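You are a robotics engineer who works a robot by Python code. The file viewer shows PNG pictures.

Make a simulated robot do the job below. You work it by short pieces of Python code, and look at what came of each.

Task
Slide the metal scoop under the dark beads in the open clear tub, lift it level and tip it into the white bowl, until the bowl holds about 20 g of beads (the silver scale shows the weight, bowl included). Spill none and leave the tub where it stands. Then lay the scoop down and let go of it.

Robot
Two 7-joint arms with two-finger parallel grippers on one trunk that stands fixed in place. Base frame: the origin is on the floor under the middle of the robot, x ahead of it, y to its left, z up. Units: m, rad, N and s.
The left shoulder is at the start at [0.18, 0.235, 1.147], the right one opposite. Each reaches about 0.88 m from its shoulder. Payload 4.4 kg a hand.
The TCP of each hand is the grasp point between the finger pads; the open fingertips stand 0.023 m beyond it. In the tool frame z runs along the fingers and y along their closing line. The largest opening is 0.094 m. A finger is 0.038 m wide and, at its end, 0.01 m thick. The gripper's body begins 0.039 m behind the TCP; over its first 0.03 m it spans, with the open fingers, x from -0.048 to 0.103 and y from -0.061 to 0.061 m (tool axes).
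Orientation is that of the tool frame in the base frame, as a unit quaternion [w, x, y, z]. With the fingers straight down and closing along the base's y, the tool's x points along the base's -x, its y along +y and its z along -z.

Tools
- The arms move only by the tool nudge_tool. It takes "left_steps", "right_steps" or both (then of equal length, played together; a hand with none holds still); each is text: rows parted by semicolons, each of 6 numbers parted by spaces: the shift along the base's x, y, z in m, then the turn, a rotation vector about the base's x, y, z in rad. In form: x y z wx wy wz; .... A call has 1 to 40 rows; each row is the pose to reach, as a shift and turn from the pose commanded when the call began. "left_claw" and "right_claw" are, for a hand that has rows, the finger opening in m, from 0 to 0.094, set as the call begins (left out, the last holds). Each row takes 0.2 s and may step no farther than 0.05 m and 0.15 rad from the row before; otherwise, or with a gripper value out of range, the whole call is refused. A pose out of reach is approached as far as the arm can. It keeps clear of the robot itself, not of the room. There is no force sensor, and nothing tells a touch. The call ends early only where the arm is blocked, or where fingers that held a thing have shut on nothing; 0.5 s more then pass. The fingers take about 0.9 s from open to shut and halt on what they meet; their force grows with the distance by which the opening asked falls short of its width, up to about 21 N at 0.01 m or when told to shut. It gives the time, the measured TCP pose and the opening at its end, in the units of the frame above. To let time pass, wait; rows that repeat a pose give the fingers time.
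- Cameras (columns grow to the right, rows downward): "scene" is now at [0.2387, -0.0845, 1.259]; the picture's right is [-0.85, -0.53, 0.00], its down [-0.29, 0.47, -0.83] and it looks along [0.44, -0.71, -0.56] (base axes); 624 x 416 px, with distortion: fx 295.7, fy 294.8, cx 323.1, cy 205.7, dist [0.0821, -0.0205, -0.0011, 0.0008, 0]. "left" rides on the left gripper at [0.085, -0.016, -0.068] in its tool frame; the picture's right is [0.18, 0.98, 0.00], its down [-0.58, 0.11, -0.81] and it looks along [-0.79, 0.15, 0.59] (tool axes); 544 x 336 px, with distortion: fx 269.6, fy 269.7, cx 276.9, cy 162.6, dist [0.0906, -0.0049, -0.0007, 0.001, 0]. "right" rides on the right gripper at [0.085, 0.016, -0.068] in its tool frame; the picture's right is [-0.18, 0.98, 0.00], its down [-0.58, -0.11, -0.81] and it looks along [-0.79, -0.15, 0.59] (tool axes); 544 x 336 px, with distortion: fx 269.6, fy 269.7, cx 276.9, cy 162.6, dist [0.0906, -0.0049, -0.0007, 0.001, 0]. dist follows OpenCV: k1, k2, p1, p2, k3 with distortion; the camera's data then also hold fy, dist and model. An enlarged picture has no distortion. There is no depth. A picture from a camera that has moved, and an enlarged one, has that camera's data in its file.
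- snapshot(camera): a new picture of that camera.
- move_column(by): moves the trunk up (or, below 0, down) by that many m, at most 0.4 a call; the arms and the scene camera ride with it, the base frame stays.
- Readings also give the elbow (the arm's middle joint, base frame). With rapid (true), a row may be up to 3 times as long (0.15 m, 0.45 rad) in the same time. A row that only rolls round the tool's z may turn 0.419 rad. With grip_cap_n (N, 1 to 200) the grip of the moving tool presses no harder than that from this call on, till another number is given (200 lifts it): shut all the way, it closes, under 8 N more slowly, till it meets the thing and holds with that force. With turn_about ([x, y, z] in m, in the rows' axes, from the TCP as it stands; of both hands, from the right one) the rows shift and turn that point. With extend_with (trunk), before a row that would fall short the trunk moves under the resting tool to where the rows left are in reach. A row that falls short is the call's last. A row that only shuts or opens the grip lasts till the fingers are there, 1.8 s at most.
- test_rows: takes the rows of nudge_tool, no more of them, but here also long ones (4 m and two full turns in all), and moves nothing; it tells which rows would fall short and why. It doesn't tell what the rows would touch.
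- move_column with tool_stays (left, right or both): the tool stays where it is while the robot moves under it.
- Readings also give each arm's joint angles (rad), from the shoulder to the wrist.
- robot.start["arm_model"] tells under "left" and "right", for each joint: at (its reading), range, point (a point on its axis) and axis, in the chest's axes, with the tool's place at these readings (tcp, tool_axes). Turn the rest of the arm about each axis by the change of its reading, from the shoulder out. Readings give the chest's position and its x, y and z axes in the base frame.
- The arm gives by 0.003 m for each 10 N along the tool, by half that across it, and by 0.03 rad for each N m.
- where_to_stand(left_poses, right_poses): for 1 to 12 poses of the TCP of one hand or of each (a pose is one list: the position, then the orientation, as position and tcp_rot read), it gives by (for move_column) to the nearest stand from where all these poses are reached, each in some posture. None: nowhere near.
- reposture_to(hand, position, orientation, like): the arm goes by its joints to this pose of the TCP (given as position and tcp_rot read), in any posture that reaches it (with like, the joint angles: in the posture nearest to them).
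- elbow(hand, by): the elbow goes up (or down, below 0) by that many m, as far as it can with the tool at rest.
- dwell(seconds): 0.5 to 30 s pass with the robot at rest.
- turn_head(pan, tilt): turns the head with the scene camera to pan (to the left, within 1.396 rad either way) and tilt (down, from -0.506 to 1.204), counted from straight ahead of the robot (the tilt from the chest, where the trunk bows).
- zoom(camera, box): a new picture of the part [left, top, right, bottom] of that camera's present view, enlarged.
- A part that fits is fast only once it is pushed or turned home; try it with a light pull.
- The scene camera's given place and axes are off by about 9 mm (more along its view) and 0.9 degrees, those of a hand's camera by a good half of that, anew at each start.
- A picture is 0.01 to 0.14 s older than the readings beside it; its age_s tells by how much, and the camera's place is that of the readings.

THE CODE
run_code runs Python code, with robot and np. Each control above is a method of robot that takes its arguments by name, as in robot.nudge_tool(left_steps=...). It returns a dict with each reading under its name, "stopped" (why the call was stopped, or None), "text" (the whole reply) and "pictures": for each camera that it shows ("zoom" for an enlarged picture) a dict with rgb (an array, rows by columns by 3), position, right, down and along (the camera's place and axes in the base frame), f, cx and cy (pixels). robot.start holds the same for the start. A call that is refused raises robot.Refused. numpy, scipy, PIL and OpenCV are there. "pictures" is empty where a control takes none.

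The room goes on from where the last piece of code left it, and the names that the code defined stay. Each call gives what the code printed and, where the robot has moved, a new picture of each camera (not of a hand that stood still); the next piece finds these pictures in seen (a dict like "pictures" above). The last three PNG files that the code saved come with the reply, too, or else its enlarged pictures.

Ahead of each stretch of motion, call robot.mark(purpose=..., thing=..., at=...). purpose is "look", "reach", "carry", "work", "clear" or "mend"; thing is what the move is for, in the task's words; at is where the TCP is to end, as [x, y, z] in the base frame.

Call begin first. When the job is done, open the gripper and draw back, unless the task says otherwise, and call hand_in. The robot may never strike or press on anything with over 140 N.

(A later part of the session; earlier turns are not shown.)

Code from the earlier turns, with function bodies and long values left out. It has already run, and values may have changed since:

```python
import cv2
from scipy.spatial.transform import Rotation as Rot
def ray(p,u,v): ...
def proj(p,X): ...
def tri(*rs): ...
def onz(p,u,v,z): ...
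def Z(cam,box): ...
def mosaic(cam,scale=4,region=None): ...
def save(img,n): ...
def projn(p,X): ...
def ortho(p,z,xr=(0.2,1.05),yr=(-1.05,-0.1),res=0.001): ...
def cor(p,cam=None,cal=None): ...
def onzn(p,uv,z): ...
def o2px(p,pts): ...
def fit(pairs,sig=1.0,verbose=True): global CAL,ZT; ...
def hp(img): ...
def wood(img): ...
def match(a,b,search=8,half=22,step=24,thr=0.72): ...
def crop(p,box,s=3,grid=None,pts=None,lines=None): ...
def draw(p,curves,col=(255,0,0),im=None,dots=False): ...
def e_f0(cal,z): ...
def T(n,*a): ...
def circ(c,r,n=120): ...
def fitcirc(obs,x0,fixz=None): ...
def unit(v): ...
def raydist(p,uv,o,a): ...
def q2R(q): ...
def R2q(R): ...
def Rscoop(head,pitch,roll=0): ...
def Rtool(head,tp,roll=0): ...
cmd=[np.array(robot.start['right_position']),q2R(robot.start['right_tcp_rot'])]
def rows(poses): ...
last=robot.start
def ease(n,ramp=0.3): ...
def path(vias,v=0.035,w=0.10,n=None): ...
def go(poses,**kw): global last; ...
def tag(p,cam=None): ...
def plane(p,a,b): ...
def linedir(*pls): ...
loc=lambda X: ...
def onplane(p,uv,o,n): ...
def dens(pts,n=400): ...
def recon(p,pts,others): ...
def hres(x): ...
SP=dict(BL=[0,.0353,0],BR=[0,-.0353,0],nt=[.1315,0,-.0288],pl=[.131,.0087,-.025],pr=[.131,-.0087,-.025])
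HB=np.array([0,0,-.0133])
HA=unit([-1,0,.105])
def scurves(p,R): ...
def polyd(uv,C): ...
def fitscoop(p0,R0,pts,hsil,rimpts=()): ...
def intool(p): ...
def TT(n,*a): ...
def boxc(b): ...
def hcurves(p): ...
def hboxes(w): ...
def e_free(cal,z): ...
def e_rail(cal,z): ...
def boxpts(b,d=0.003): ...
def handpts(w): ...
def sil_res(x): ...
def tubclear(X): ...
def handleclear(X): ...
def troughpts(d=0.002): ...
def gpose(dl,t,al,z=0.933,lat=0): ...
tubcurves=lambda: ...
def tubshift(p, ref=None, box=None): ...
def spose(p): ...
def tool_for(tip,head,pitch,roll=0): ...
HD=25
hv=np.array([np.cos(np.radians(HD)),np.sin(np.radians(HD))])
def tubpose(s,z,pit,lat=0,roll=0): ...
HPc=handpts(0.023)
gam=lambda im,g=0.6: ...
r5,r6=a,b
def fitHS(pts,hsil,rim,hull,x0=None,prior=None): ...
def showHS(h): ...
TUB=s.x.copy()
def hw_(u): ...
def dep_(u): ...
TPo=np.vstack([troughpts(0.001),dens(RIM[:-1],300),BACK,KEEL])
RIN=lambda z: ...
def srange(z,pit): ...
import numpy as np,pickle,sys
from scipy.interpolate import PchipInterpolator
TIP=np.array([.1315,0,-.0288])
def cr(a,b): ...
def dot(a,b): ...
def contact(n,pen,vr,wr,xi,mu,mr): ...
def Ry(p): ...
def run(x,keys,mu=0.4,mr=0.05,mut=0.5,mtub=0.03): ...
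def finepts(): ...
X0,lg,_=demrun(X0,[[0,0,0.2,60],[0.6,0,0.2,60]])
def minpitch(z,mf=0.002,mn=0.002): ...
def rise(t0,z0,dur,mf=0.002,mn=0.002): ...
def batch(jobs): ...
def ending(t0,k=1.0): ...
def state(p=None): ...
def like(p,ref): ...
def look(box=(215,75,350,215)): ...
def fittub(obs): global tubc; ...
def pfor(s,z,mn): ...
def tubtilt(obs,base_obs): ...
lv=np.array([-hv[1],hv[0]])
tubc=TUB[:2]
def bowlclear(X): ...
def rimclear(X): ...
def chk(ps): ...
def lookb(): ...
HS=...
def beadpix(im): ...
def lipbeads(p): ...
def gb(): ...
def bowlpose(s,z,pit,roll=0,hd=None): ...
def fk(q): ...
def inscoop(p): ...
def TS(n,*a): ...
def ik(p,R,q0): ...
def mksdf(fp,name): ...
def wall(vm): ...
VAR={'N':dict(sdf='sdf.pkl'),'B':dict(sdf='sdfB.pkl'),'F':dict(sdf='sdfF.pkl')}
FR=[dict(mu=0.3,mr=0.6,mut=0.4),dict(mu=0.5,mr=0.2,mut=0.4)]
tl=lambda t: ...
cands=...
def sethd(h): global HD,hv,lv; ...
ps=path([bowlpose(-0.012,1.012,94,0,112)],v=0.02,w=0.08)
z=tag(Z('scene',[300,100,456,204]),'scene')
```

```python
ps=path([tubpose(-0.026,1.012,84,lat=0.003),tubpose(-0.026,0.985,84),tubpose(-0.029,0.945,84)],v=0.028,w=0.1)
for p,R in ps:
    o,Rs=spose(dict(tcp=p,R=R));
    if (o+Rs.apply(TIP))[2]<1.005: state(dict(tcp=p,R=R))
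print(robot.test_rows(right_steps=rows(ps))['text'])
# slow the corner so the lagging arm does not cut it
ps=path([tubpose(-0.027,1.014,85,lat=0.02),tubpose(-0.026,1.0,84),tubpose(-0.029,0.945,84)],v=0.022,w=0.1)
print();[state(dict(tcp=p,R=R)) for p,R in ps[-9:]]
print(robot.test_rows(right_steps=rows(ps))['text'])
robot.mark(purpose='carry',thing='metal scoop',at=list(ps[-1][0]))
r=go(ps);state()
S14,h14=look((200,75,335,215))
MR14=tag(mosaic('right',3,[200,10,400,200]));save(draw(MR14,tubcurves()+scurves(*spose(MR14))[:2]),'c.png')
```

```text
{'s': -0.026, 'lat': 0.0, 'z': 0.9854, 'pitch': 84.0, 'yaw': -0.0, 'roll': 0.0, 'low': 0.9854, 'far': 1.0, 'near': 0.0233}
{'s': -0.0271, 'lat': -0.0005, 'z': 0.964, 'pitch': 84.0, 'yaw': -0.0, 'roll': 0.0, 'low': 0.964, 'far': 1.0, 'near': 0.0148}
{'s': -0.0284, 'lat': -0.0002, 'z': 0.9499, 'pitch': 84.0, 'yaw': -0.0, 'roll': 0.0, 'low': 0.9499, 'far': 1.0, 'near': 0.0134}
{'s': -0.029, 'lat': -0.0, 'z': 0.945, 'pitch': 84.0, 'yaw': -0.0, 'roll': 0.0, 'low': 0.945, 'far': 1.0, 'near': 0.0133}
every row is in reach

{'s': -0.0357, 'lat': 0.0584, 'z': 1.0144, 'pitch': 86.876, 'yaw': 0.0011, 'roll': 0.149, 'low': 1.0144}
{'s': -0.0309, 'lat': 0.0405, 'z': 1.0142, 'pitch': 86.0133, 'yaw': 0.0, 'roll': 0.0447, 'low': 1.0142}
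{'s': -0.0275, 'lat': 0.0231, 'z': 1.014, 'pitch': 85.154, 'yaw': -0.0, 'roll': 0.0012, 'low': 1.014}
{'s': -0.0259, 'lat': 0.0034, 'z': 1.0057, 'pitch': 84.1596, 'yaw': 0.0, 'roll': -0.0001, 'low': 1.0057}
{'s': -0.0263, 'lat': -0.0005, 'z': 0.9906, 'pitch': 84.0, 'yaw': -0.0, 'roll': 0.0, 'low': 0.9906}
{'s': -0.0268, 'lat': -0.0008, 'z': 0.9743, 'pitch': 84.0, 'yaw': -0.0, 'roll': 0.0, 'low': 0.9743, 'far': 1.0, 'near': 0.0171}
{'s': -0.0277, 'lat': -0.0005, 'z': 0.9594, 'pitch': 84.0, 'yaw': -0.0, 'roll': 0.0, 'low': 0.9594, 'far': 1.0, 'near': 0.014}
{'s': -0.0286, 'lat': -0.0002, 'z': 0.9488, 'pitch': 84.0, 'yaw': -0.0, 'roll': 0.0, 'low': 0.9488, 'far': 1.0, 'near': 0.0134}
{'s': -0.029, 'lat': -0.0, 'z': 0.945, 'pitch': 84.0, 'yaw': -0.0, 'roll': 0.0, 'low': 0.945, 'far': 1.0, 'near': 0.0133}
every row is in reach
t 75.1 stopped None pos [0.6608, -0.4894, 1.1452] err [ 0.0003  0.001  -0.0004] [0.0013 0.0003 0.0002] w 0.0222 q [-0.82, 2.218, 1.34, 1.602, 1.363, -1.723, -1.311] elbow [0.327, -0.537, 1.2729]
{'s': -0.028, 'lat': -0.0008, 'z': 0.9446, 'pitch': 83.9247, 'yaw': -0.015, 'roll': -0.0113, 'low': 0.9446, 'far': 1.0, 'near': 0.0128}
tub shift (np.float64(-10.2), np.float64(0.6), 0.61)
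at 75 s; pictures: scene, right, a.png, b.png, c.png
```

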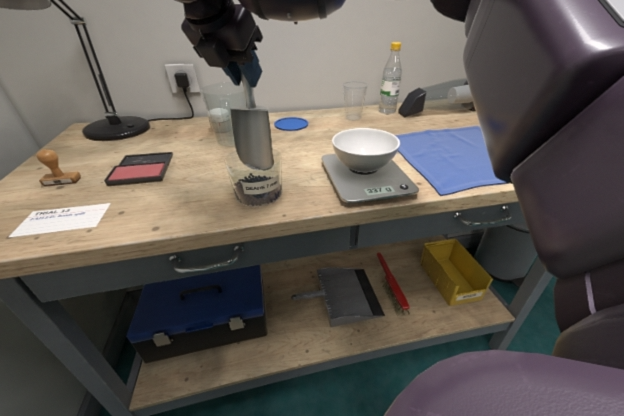

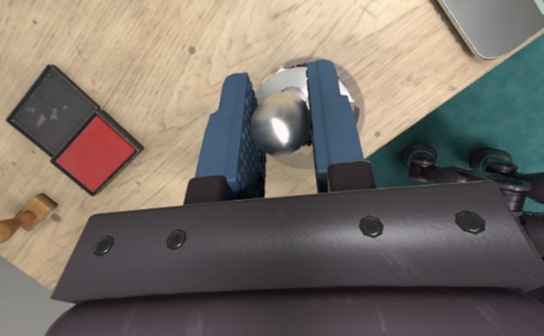

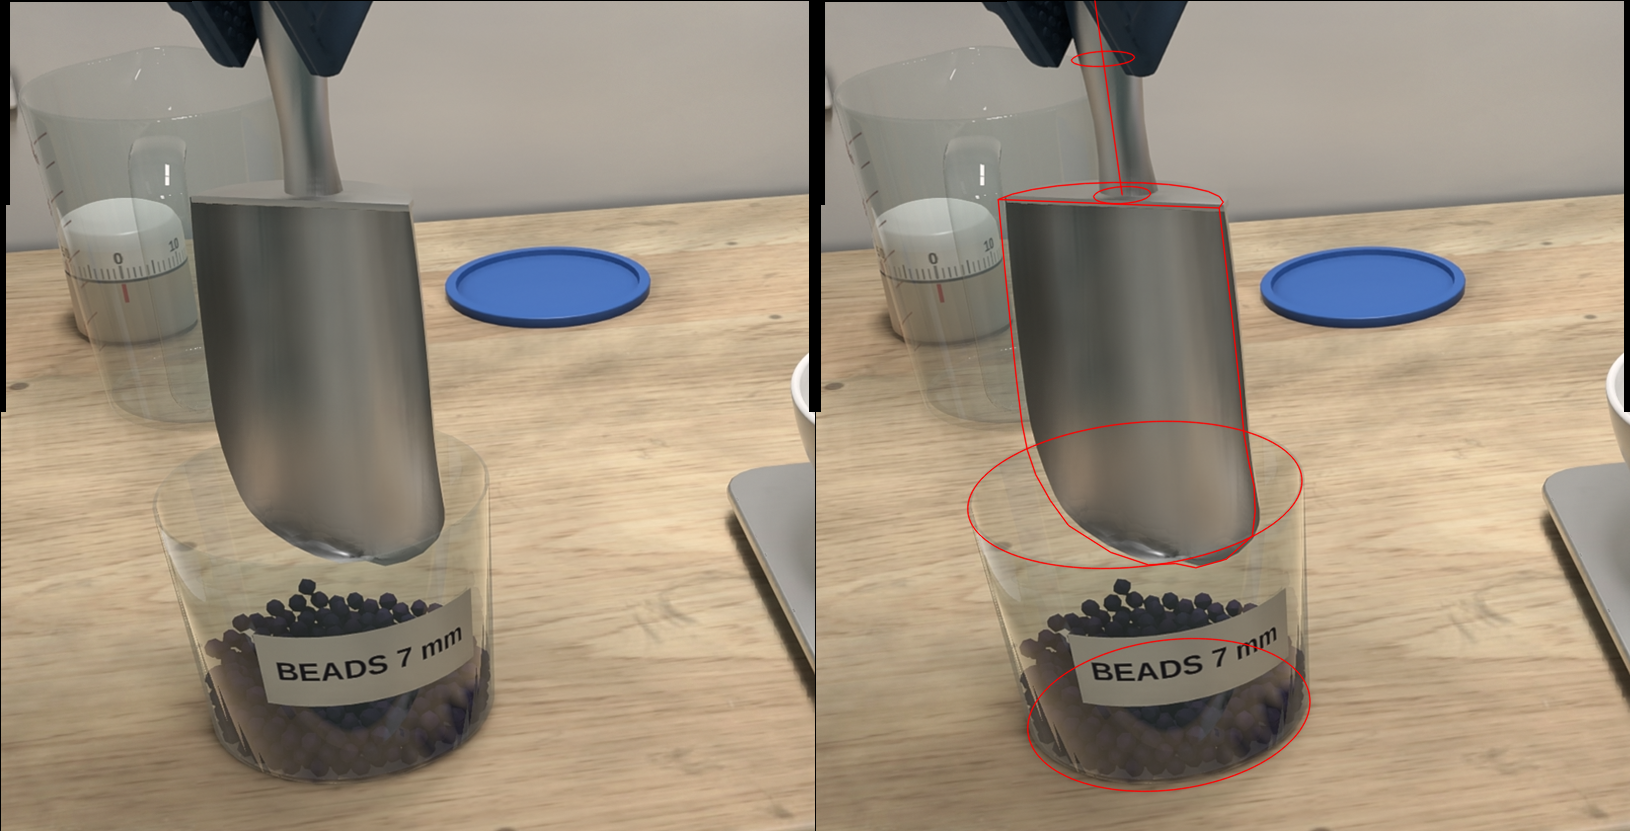

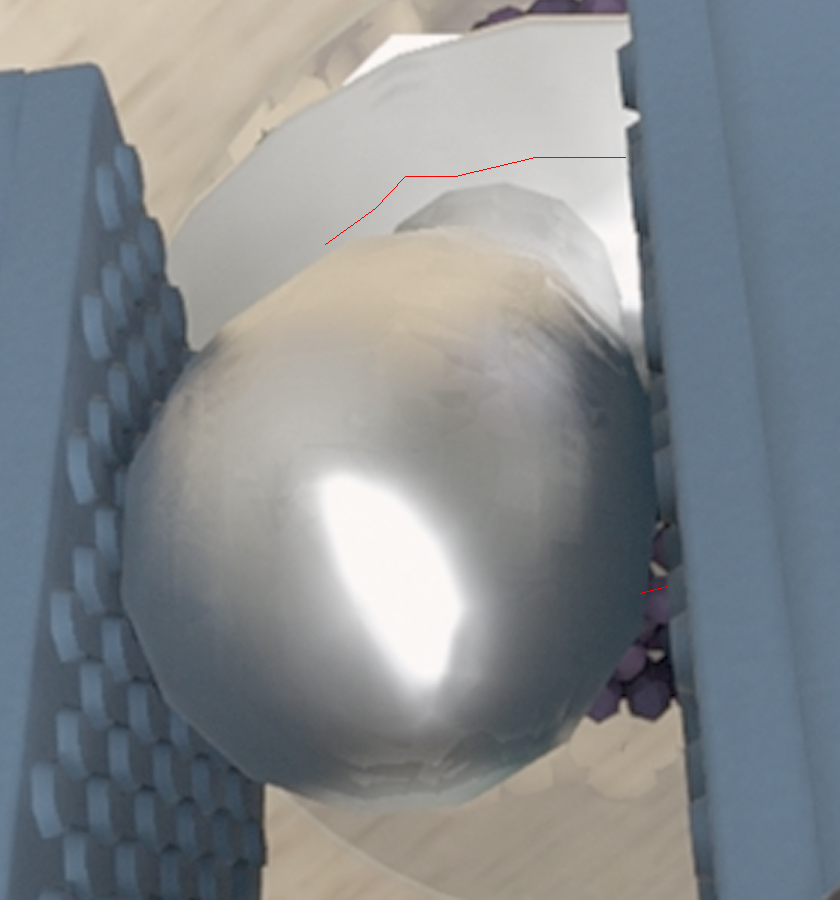

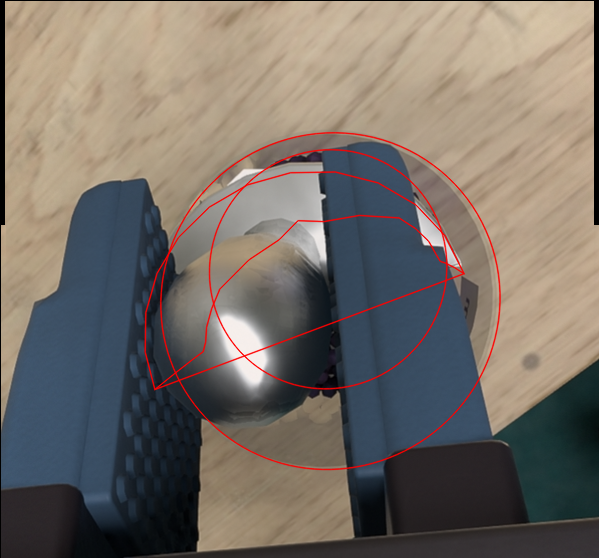

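```python
ps=path([tubpose(-0.034,0.927,84),tubpose(-0.029,0.9125,85),tubpose(-0.017,0.9095,85),tubpose(0.001,0.9085,84)],v=0.0055,w=0.05)
for p,R in ps[::2]: state(dict(tcp=p,R=R))
print(robot.test_rows(right_steps=rows(ps))['text'])
robot.mark(purpose='work',thing='dark beads in the clear tub',at=list(ps[-1][0]))
r=go(ps);state()
def look(box=(200,75,335,215)):
    S=tag(mosaic('scene',6,list(box)));Hh=tag(Z('right',[225,40,345,170]),'right')
    save(np.hstack([gam(S['rgb'],0.8),draw(S,scurves(*spose(S))+tubcurves())]),'a.png')
    h=like(Hh,r6);im=gam(h['rgb']).copy()
    cv2.polylines(im,[np.array([(172,243),(277,125),(345,85),(390,37),(455,37),(530,20),(625,19)])],False,(255,0,0),1)
    save(im[:600],'b.png')
    print('tub shift',tubshift(S));return S,h
S15,h15=look()
MR15=tag(mosaic('right',3,[200,10,400,200]));save(draw(MR15,tubcurves()),'c.png')
```

```text
{'s': -0.0296, 'lat': -0.0, 'z': 0.9441, 'pitch': 84.0, 'yaw': -0.0, 'roll': 0.0, 'low': 0.9441, 'far': 1.0, 'near': 0.013}
{'s': -0.0326, 'lat': 0.0, 'z': 0.9374, 'pitch': 84.0, 'yaw': -0.0, 'roll': 0.0, 'low': 0.9374, 'far': 1.0, 'near': 0.0101}
{'s': -0.034, 'lat': -0.0, 'z': 0.9277, 'pitch': 84.0, 'yaw': -0.0, 'roll': 0.0, 'low': 0.9277, 'far': 1.0, 'near': 0.0077}
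{'s': -0.0325, 'lat': 0.0, 'z': 0.9172, 'pitch': 84.6278, 'yaw': -0.0, 'roll': 0.0, 'low': 0.9172, 'far': 1.0, 'near': 0.0089}
{'s': -0.026, 'lat': -0.0, 'z': 0.9113, 'pitch': 85.0, 'yaw': -0.0, 'roll': -0.0, 'low': 0.9113, 'far': 1.0, 'near': 0.0125}
{'s': -0.015, 'lat': 0.0, 'z': 0.9093, 'pitch': 84.9755, 'yaw': 0.0, 'roll': 0.0, 'low': 0.9093, 'far': 0.0128, 'near': 0.0145}
{'s': -0.0039, 'lat': -0.0, 'z': 0.9086, 'pitch': 84.366, 'yaw': 0.0, 'roll': 0.0, 'low': 0.9086, 'far': 0.0095, 'near': 0.021}
{'s': 0.001, 'lat': 0.0, 'z': 0.9085, 'pitch': 84.0, 'yaw': -0.0, 'roll': 0.0, 'low': 0.9085, 'far': 0.0073, 'near': 0.0248}
every row is in reach
t 78.3 stopped None pos [0.6481, -0.4631, 1.1081] err [ 0.0003  0.0001 -0.001 ] [-0.0042 -0.0034 -0.0004] w 0.0222 q [-0.761, 2.225, 1.211, 1.721, 1.388, -1.669, -1.175] elbow [0.3278, -0.5355, 1.2762]
{'s': -0.0001, 'lat': -0.0006, 'z': 0.9076, 'pitch': 84.2986, 'yaw': -0.0763, 'roll': 0.0135, 'low': 0.9076, 'far': 0.0072, 'near': 0.0235}
tub shift (np.float64(-9.9), np.float64(0.6), 0.66)
at 80 s; pictures: scene, right, a.png, b.png, c.png
```

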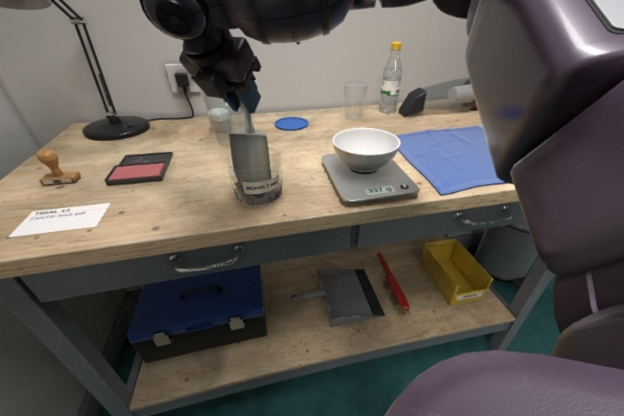

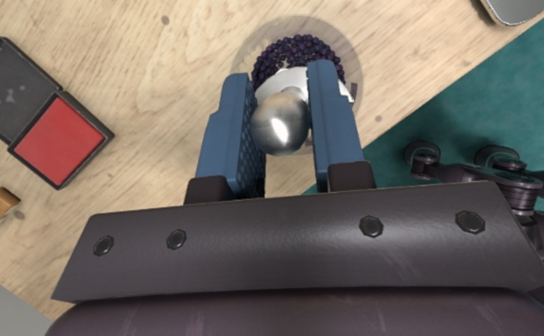

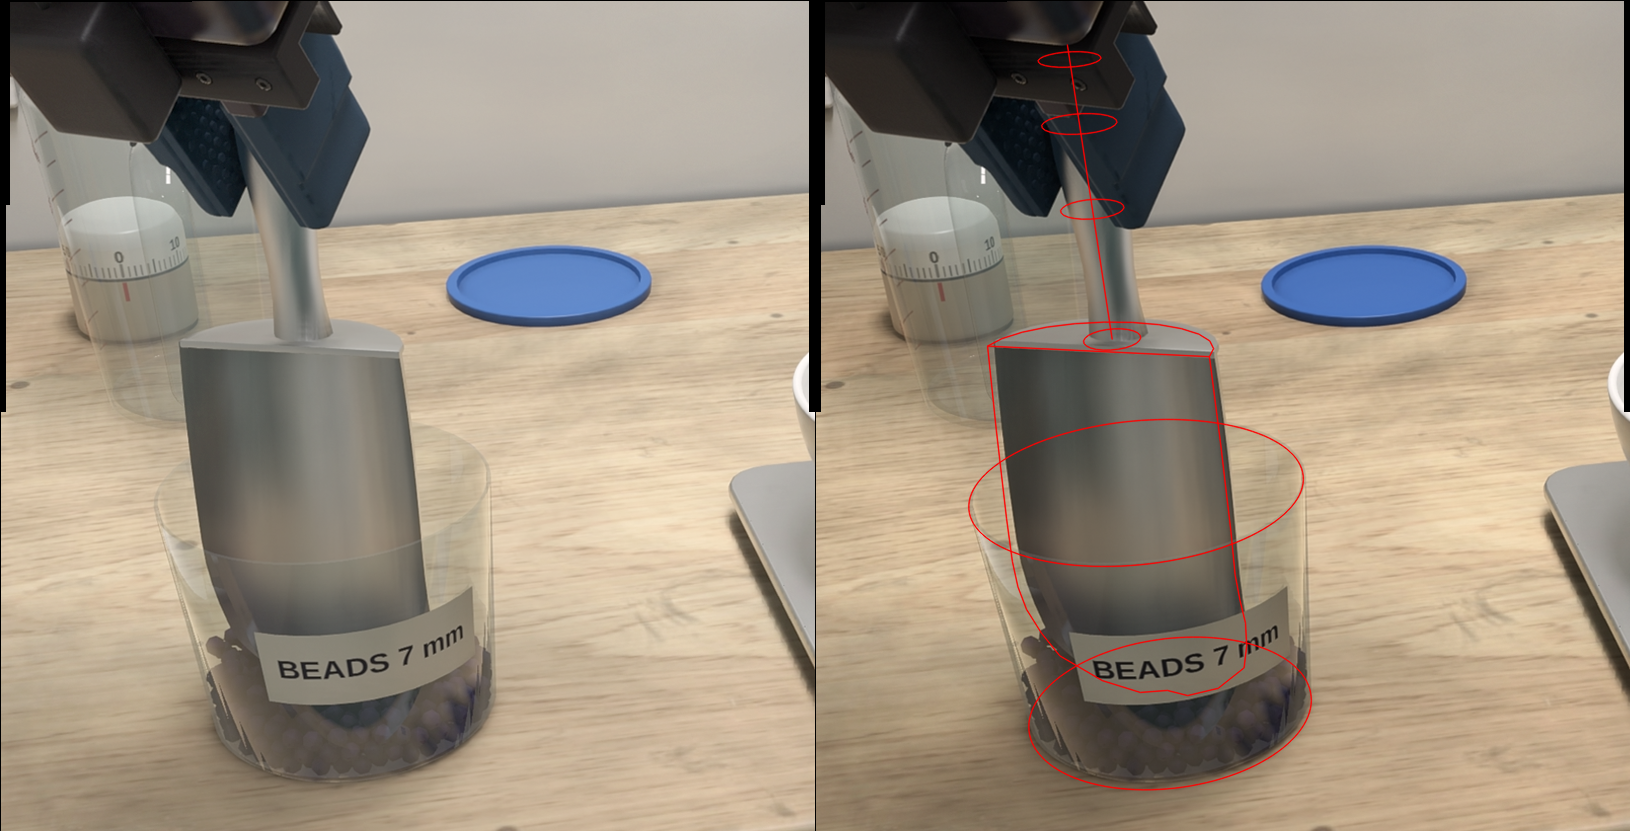

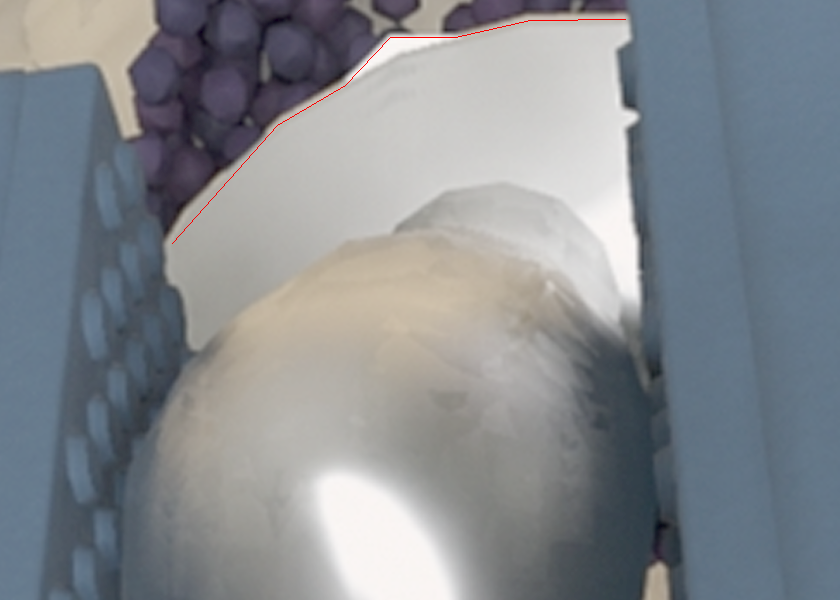

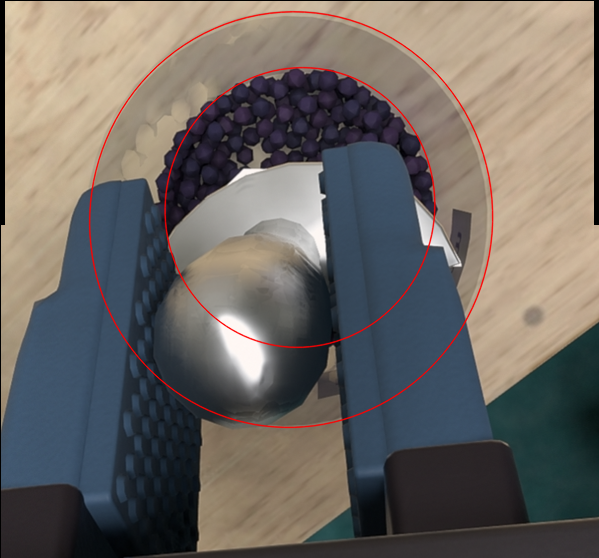

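```python
def tubpose(s,z,pit,lat=0,roll=0,hd=None):
    hd=HD if hd is None else hd;h=np.array([np.cos(np.radians(hd)),np.sin(np.radians(hd))])
    return tool_for(np.r_[tubc+s*h+lat*np.array([-h[1],h[0]]),z],hd,pit,roll)
def keypath(fn,keys,v=0.01,w=0.08,ramp=0.25):
    # interpolate in the stroke's own coordinates, evenly by the hand's travel
    keys=np.array(keys,float);Pk=[fn(*k) for k in keys]
    tipof=lambda p,R:p+R.apply(HS[0]+HS[1].apply(TIP))
    d=[max(np.linalg.norm(tipof(*a)-tipof(*b))/v,(a[1]*b[1].inv()).magnitude()/w,np.linalg.norm(a[0]-b[0])/0.04) for a,b in zip(Pk[:-1],Pk[1:])]
    u=np.r_[0,np.cumsum(d)];n=max(2,int(np.ceil(u[-1]*1.25)));f=PchipInterpolator(u,keys)
    dp=cmd[0]-Pk[0][0];dr=(cmd[1]*Pk[0][1].inv()).as_rotvec();out=[]
    for x in np.clip(ease(n,ramp)*u[-1],0,u[-1]):
        p,R=fn(*f(x));k=max(0,1-x/min(3,u[-1]));out.append((p+k*dp,Rot.from_rotvec(k*dr)*R))
    return out
tf=lambda s,z,p,hd:tubpose(s,z,p,hd=hd)
def gaps(ps):
    o=[]
    for p,R in ps:
        a,Rs=spose(dict(tcp=p,R=R));X=a+Rs.apply(TPo);X=X[X[:,2]<TUB[4]+0.001]
        o.append(round(float((RIN(X[:,2])-np.linalg.norm(X[:,:2]-tubc,axis=1)).min()*1e3),1) if len(X) else None)
    return o
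ps=keypath(tf,[(0.001,0.9085,84,115),(0.012,0.911,73,115),(0.019,0.920,61,113),(0.023,0.937,48,102),(0.021,0.962,33,80)],v=0.006,w=0.075)
print(len(ps),gaps(ps));t_=robot.test_rows(right_steps=rows(ps))['text'];print(t_)
if t_.startswith('every'):
    robot.mark(purpose='work',thing='dark beads in the clear tub',at=list(ps[-1][0]))
    r=go(ps);sethd(80);state()
    S16,h16=look((205,85,340,215))
```

```text
20 [7.3, 7.1, 7.0, 7.1, 7.5, 7.9, 8.6, 9.3, 10.0, 10.7, 11.4, 12.3, 13.0, 13.7, 14.3, 15.0, 15.7, 16.1, 16.4, 16.5]
every row is in reach
t 88.1 stopped None pos [0.629, -0.5989, 1.0948] err [-0.0005  0.001  -0.0002] [ 0.0025 -0.0014  0.0019] w 0.0222 q [-0.864, 2.161, 1.066, 1.028, 2.321, -1.646, -1.417] elbow [0.3099, -0.556, 1.2588]
{'s': 0.0222, 'lat': 0.0008, 'z': 0.9622, 'pitch': 32.8461, 'yaw': 0.0625, 'roll': -0.1051, 'low': 0.9608, 'far': 0.0154, 'near': 0.021}
tub shift (np.float64(-9.9), np.float64(0.6), 0.67)
at 89 s; pictures: scene, right, a.png, b.png
```

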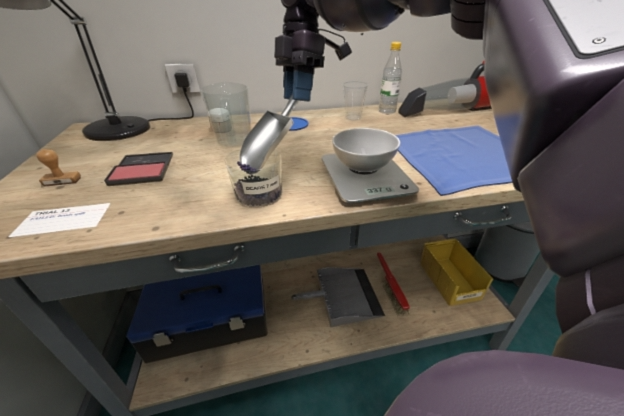

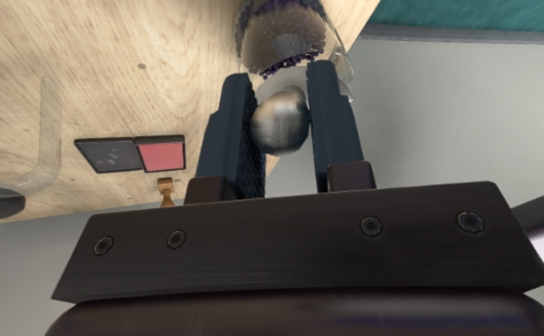

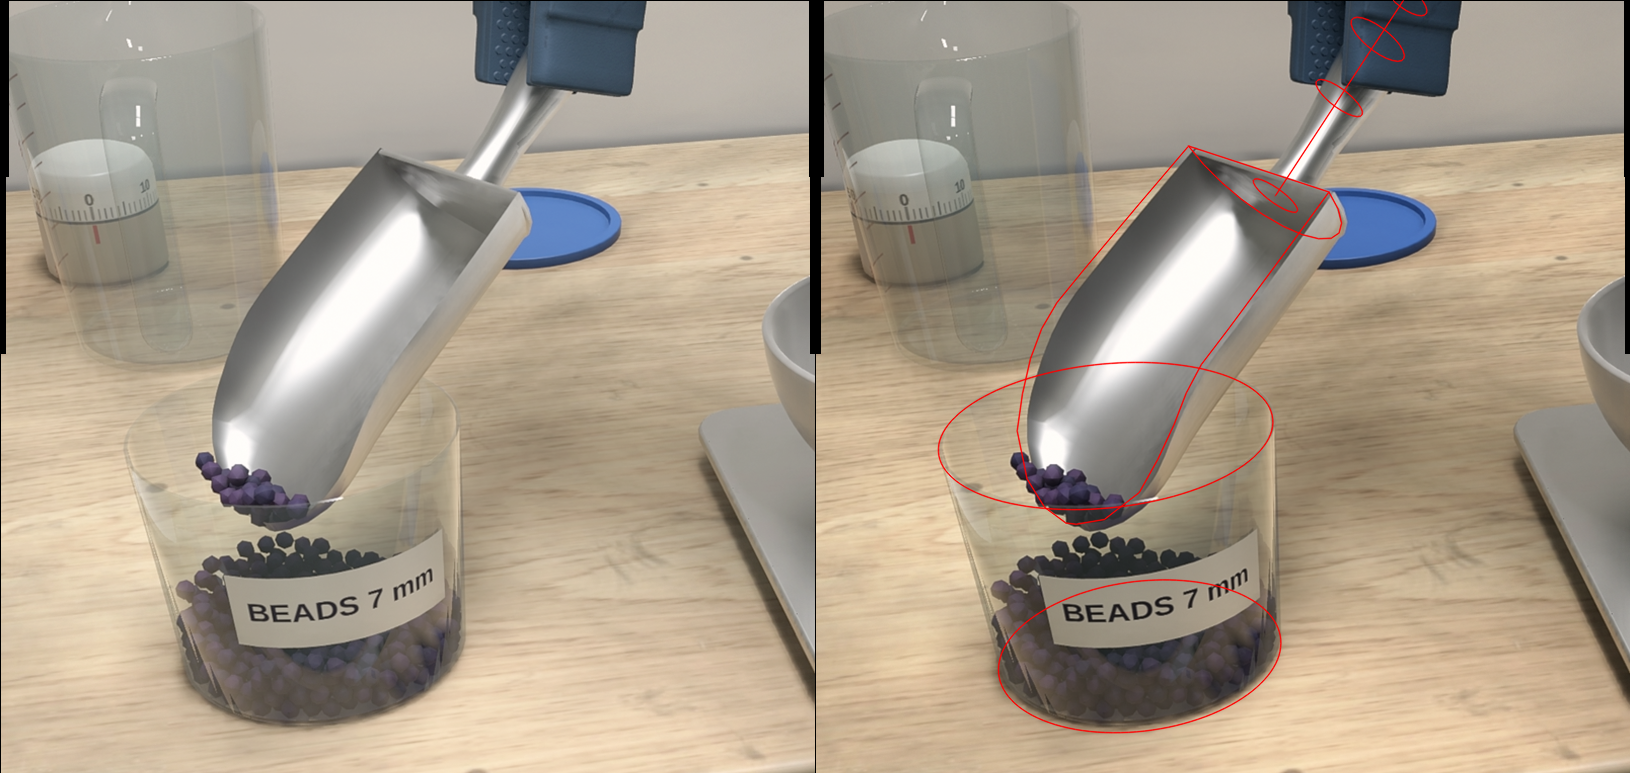

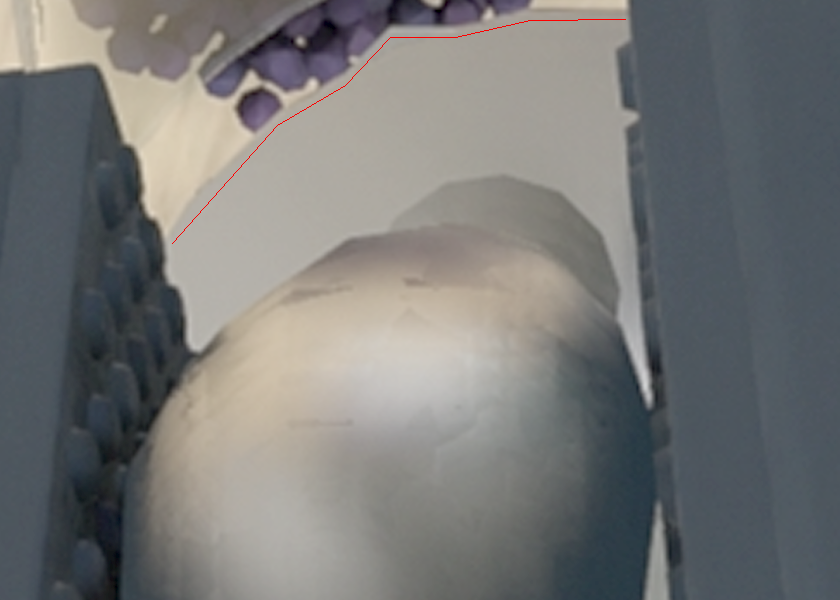

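```python
k16=crop(S16,[175,425,355,545],5)
ps=keypath(tf,[(0.021,0.962,33,80),(0.014,0.985,17,58),(0.006,1.028,-1,32)],v=0.012,w=0.07)
print(len(ps),gaps(ps));chk(ps[::3]);t_=robot.test_rows(right_steps=rows(ps))['text'];print(t_)
if t_.startswith('every') and min(bowlclear(p+R.apply(HPc)) for p,R in ps)>0.015:
    robot.mark(purpose='carry',thing='dark beads in the metal scoop',at=list(ps[-1][0]))
    r=go(ps);sethd(32);state()
    S17,h17=look((215,90,365,215))
    o,R=spose(S17);u=projn(cor(S17),o+R.apply(TIP));k17=crop(S17,[u[0]-40,u[1]-60,u[0]+140,u[1]+60],5)
    save(gam(np.hstack([k16['rgb'][:595],k17['rgb'][:595]]),0.6),'c.png')
```

```text
19 [16.6, 17.0, 17.6, 18.5, 19.8, 22.0, 25.0, 28.5, 35.2, 42.1, None, None, None, None, None, None, None, None, None]
[ 0.6282 -0.6007  1.0944] [ 0.655  -0.4518  0.9624] [79. 33.  0.] rim 0.100 hand-bowl 0.097 tub -0.027 hand-tub 0.103 low 0.961
[ 0.6102 -0.6093  1.087 ] [ 0.6567 -0.4544  0.968 ] [73. 28.  0.] rim 0.090 hand-bowl 0.083 tub -0.021 hand-tub 0.105 low 0.966
[ 0.5821 -0.615   1.0772] [ 0.6582 -0.4581  0.9778] [64. 21.  0.] rim 0.077 hand-bowl 0.064 tub -0.012 hand-tub 0.109 low 0.976
[ 0.5525 -0.6128  1.0683] [ 0.6587 -0.4618  0.9895] [55. 15. -0.] rim 0.067 hand-bowl 0.049 tub -0.001 hand-tub 0.114 low 0.987
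[ 0.5236 -0.6025  1.061 ] [ 0.6583 -0.4652  1.0037] [45.  8. -0.] rim 0.063 hand-bowl 0.041 tub 0.013 hand-tub 0.119 low 1.000
[ 0.4984 -0.5855  1.0559] [ 0.6571 -0.468   1.0197] [36.  2. -0.] rim 0.065 hand-bowl 0.036 tub 0.028 hand-tub 0.124 low 1.013
[ 0.4879 -0.5753  1.0542] [ 0.6563 -0.4692  1.028 ] [32. -1. -0.] rim 0.067 hand-bowl 0.037 tub 0.034 hand-tub 0.126 low 1.005
every row is in reach
t 96.7 stopped None pos [0.487, -0.5744, 1.0523] err [-0.0009  0.0009 -0.0019] [ 0.0008 -0.002  -0.0036] w 0.0222 q [-0.747, 1.386, 1.073, 1.836, 2.375, -0.96, -0.738] elbow [0.0479, -0.6048, 1.16]
{'s': 0.0058, 'lat': 0.0005, 'z': 1.0266, 'pitch': -1.1236, 'yaw': -0.2045, 'roll': -0.0263, 'low': 1.0191}
tub shift (np.float64(-9.9), np.float64(0.6), 0.64)
at 97 s; pictures: scene, right, a.png, b.png, c.png
```

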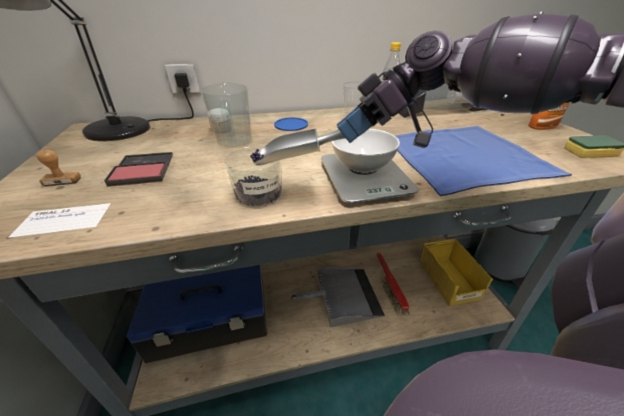

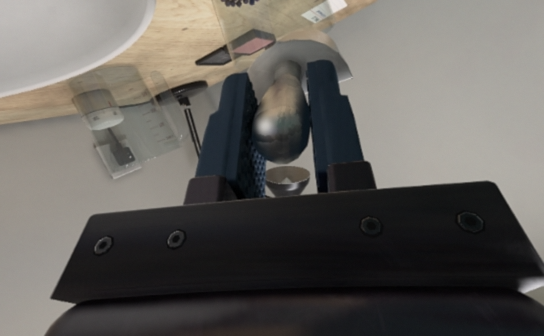

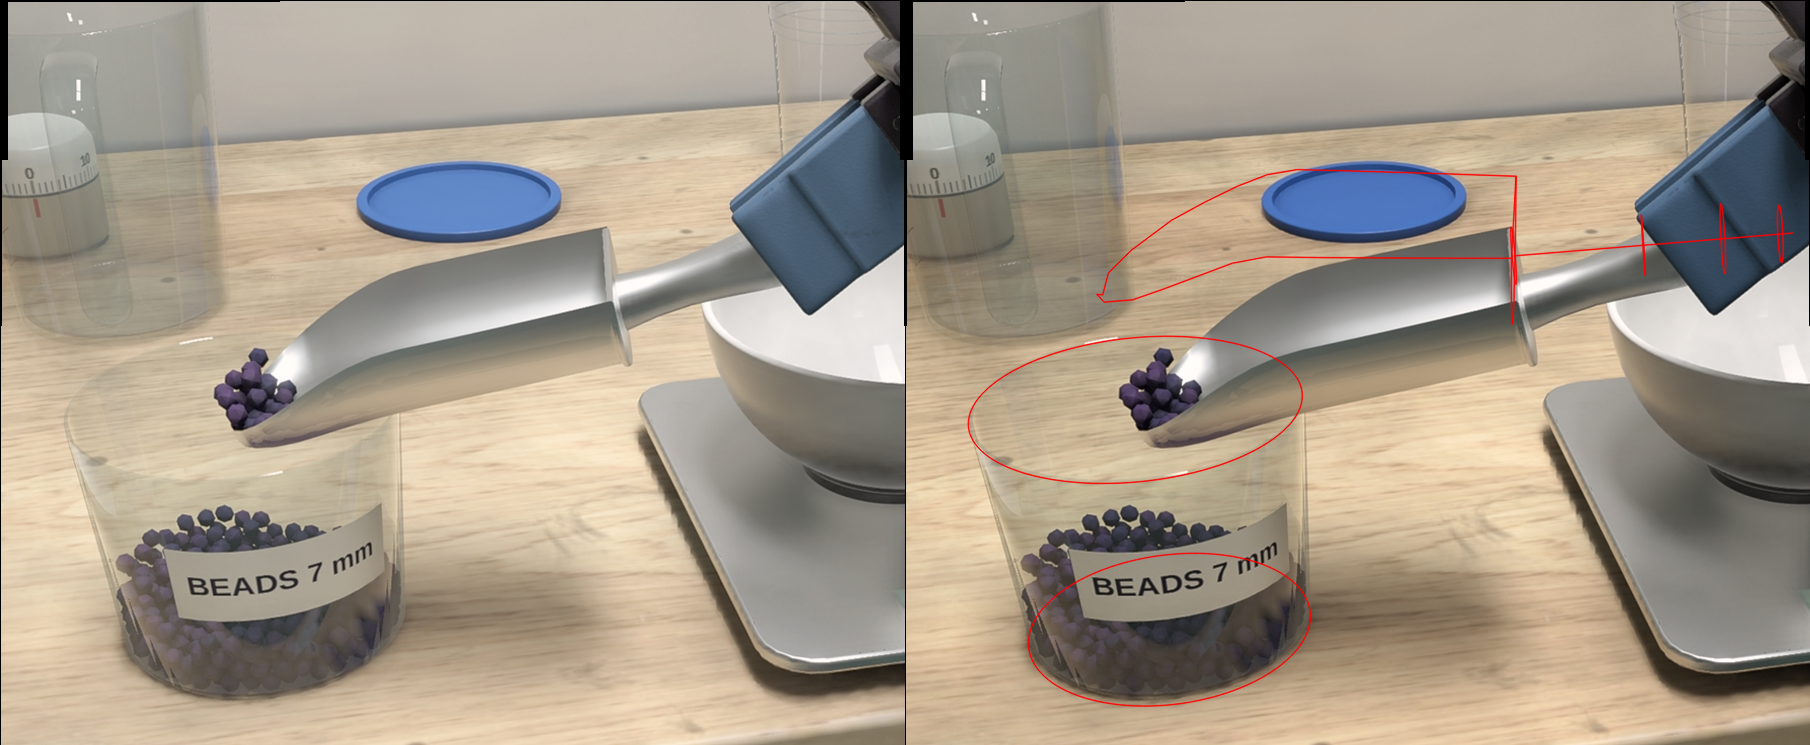

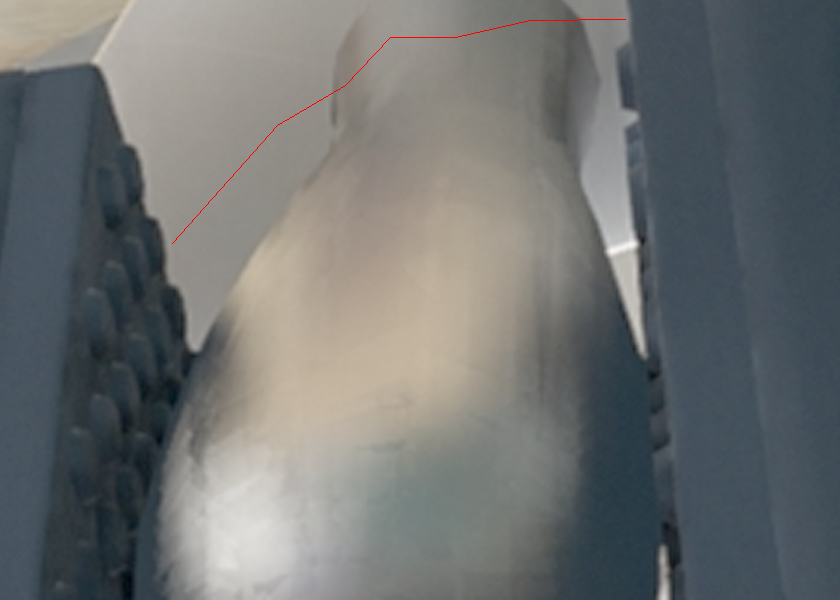

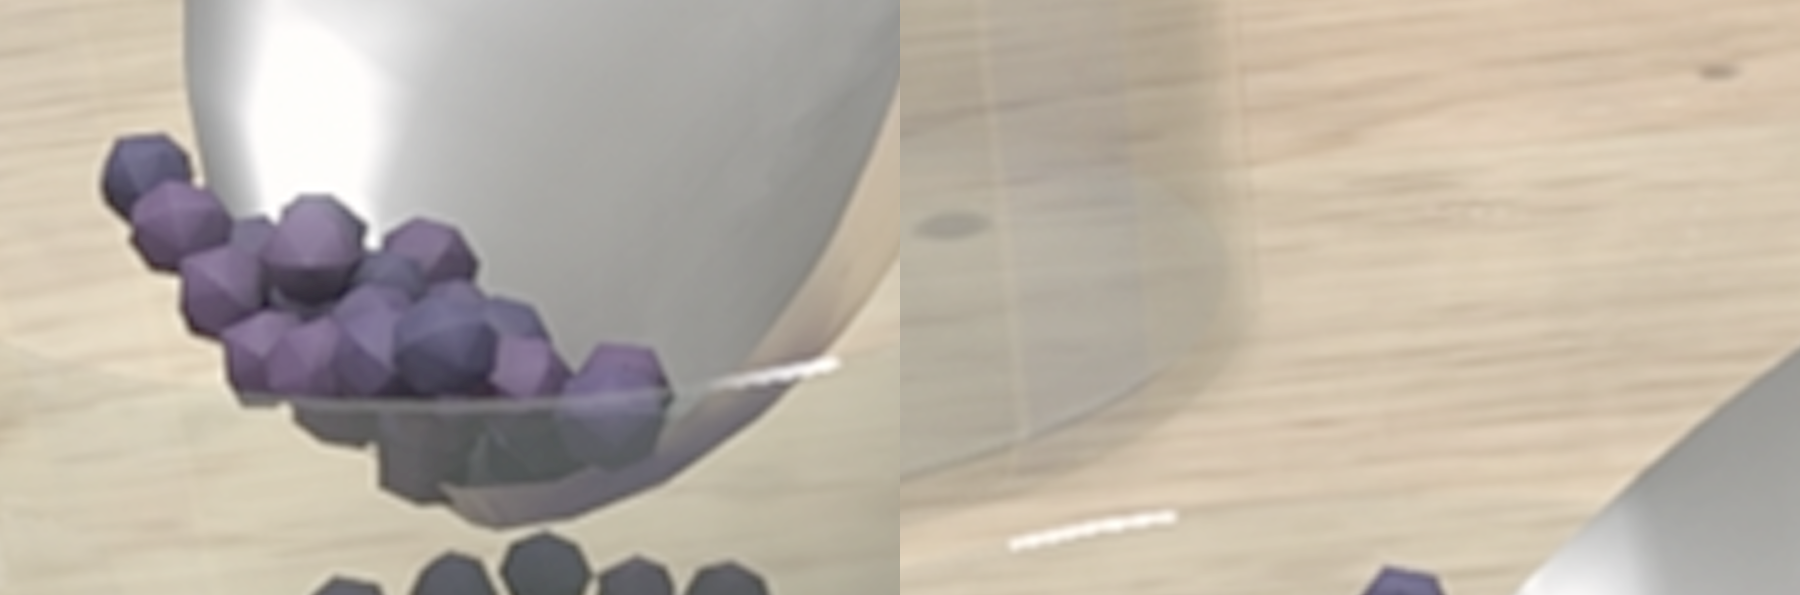

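```python
HS4=list(HS)
MR17=tag(mosaic('right',4,[215,10,375,190]))
save(gam(MR17['rgb']),'b.png')
pv=HS[0]+HS[1].apply(HB+HA*0.066);Rs_=Rot.from_euler('Y',14,degrees=True)
HS=[pv+Rs_.apply(HS[0]-pv),Rs_*HS[1]]
HS=fitHS([(S17,'BL',(611,301)),(S17,'BR',(608,227))],[(S17,[(660,264),(730,239),(670,311),(770,282)])],[(h17,[(625,251)])],
 [(S17,[(520,245),(420,266),(360,290),(310,331),(234,430),(255,446),(400,413),(520,387),(631,364)])])
showHS(HS);state()
k17=crop(S17,[180,335,360,455],5)
save(gam(np.hstack([k16['rgb'][:595],k17['rgb'][:595]]),0.6),'c.png')
save(draw(MR17,scurves(*spose(MR17))+tubcurves(),im=gam(MR17['rgb']).copy()),'b.png')
save(draw(S17,scurves(*spose(S17))+tubcurves()),'a.png')
```

```text
[ 0.  -0.3  0.1 -0.1 -0.5 -1.6  0.4 -1.1  0.4 -0.  -0.   0.  -0.1 -0.5  1.1 -1.4 -1.3 -0.4  0. ]
sd [0.0002 0.0007 0.0003 0.0092 0.0031 0.0074]
as at grasp: euler [-49.1626  22.8815 -10.4413] tool yaw -49.71482330322259 TCP in scoop [-0.0682 -0.0011 -0.0005]
{'s': -0.0039, 'lat': 0.011, 'z': 0.9837, 'pitch': 11.8488, 'yaw': 2.2832, 'roll': 2.9433, 'low': 0.981, 'far': 1.0, 'near': 0.0008}
at 101 s; pictures: c.png, b.png, a.png
```

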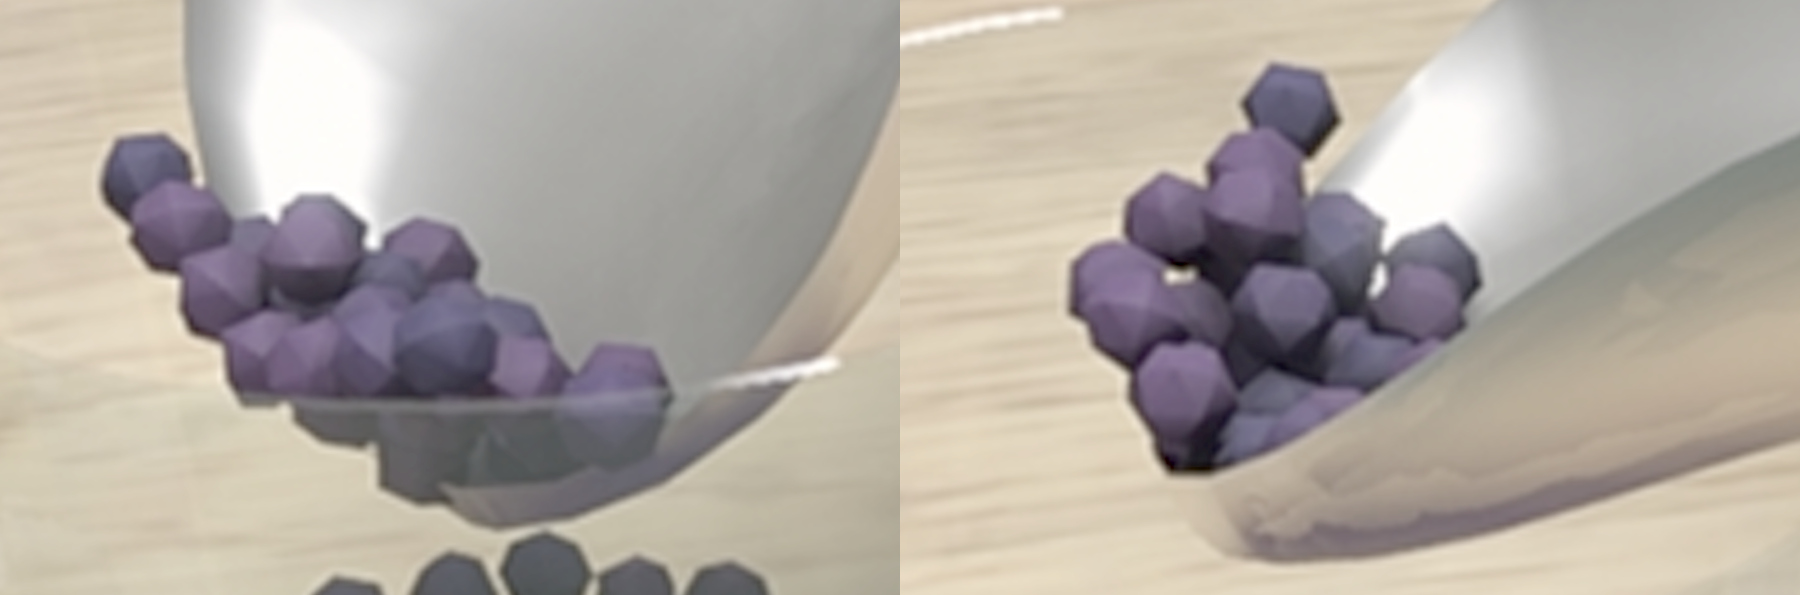

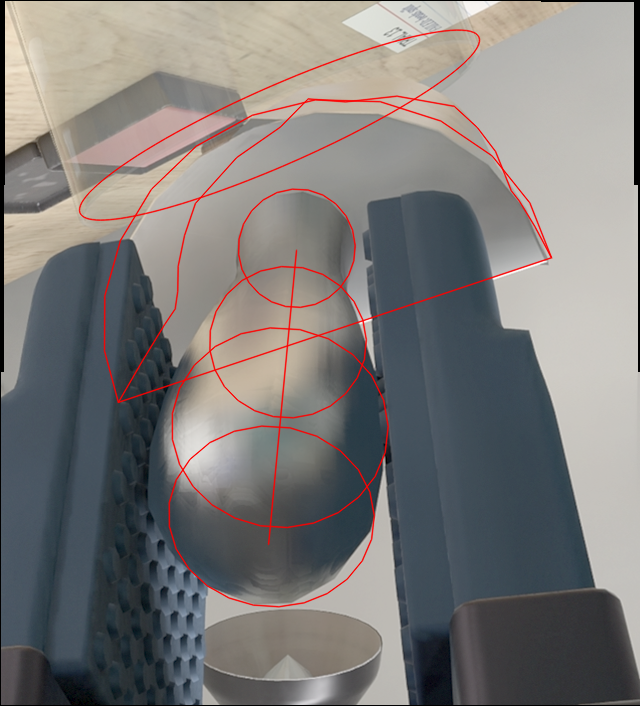

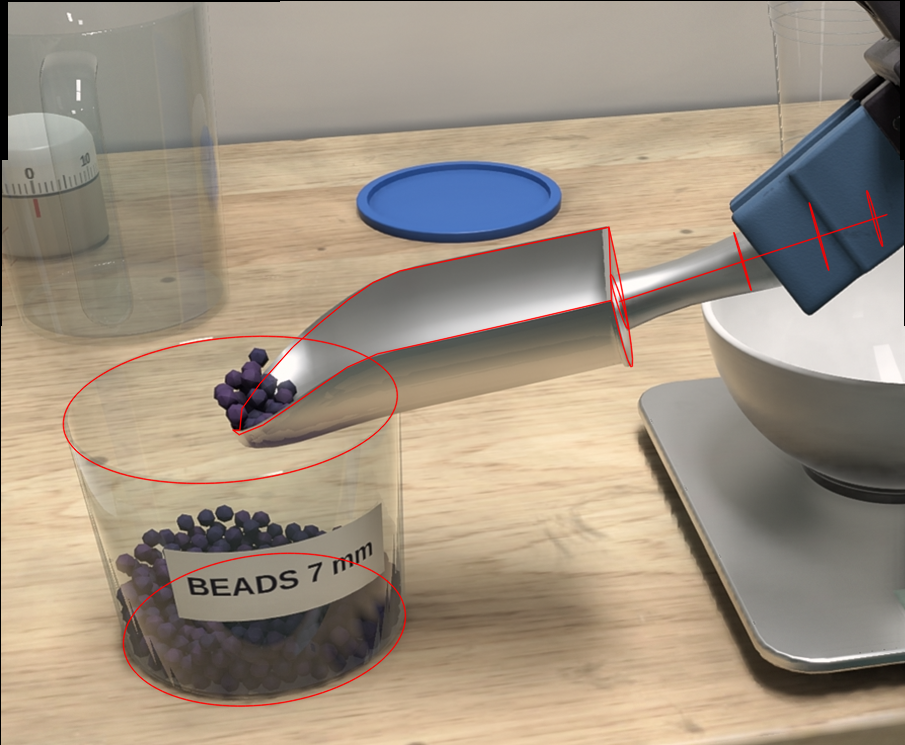

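```python
SP['hb']=list(HB)
HS=fitHS([(S17,'BL',(611,301)),(S17,'BR',(608,227)),(MR17,'BL',(549,264)),(MR17,'hb',(296,247))],[(S17,[(660,264),(730,239),(670,311),(770,282)]),(MR17,[(152,460),(180,375),(388,470),(378,380)])],[(h17,[(625,251)])],
 [(S17,[(520,245),(420,266),(360,290),(310,331),(234,430),(255,446),(400,413),(520,387),(631,364)])])
showHS(HS);st=state()
tf2=lambda s,z,p,lat,roll:tubpose(s,z,p,lat,roll)
ps=keypath(tf2,[(st['s'],st['z'],st['pitch'],st['lat'],st['roll']),(0.0,0.988,18,st['lat']/2,7),(0.002,1.042,19,0,9)],v=0.008,w=0.035)
print(len(ps),gaps(ps));t_=robot.test_rows(right_steps=rows(ps))['text'];print(t_)
robot.mark(purpose='carry',thing='dark beads in the metal scoop',at=list(ps[-1][0]))
r=go(ps);state()
def look2(box):
    S=tag(mosaic('scene',6,list(box)));h=like(tag(Z('right',[215,5,375,190]),'right'),MR17)
    save(np.hstack([gam(S['rgb'],0.8),draw(S,scurves(*spose(S))+tubcurves())]),'a.png')
    save(draw(h,scurves(*spose(h))[:2],im=gam(h['rgb']).copy()),'b.png');return S,h
S18,h18=look2((215,70,365,212));print(tubshift(S18))
```

```text
[ 0.2 -0.6  0.1  0.   0.1 -0.7 -0.1  0.4 -0.5 -1.6  0.5 -1.   0.8 -0.   0.3  0.1  0.4  0.1  0.1  0.1 -0.  -0.6  1.2 -1.3 -1.2 -0.4 -0.4]
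sd [0.0002 0.0003 0.0003 0.006  0.003  0.0066]
as at grasp: euler [-48.915   22.8493 -10.043 ] tool yaw -49.71482330322259 TCP in scoop [-0.0682 -0.0006 -0.0004]
{'s': -0.0039, 'lat': 0.0114, 'z': 0.9839, 'pitch': 11.7647, 'yaw': 2.4978, 'roll': 3.2489, 'low': 0.9811, 'far': 1.0, 'near': 0.0017}
14 [10.8, 14.5, 21.4, 27.2, 33.7, 41.6, None, None, None, None, None, None, None, None]
every row is in reach
t 108.4 stopped None pos [0.5032, -0.5696, 1.133] err [ 0.      0.0012 -0.0004] [0.002  0.0005 0.0037] w 0.0221 q [-0.785, 1.487, 1.304, 1.766, 2.304, -1.162, -0.412] elbow [0.0776, -0.6131, 1.1865]
{'s': 0.0027, 'lat': 0.0018, 'z': 1.0417, 'pitch': 18.9629, 'yaw': 0.2373, 'roll': 9.0373, 'low': 1.0397}
(np.float64(-9.9), np.float64(0.6), 0.65)
at 109 s; pictures: scene, right, a.png, b.png
```

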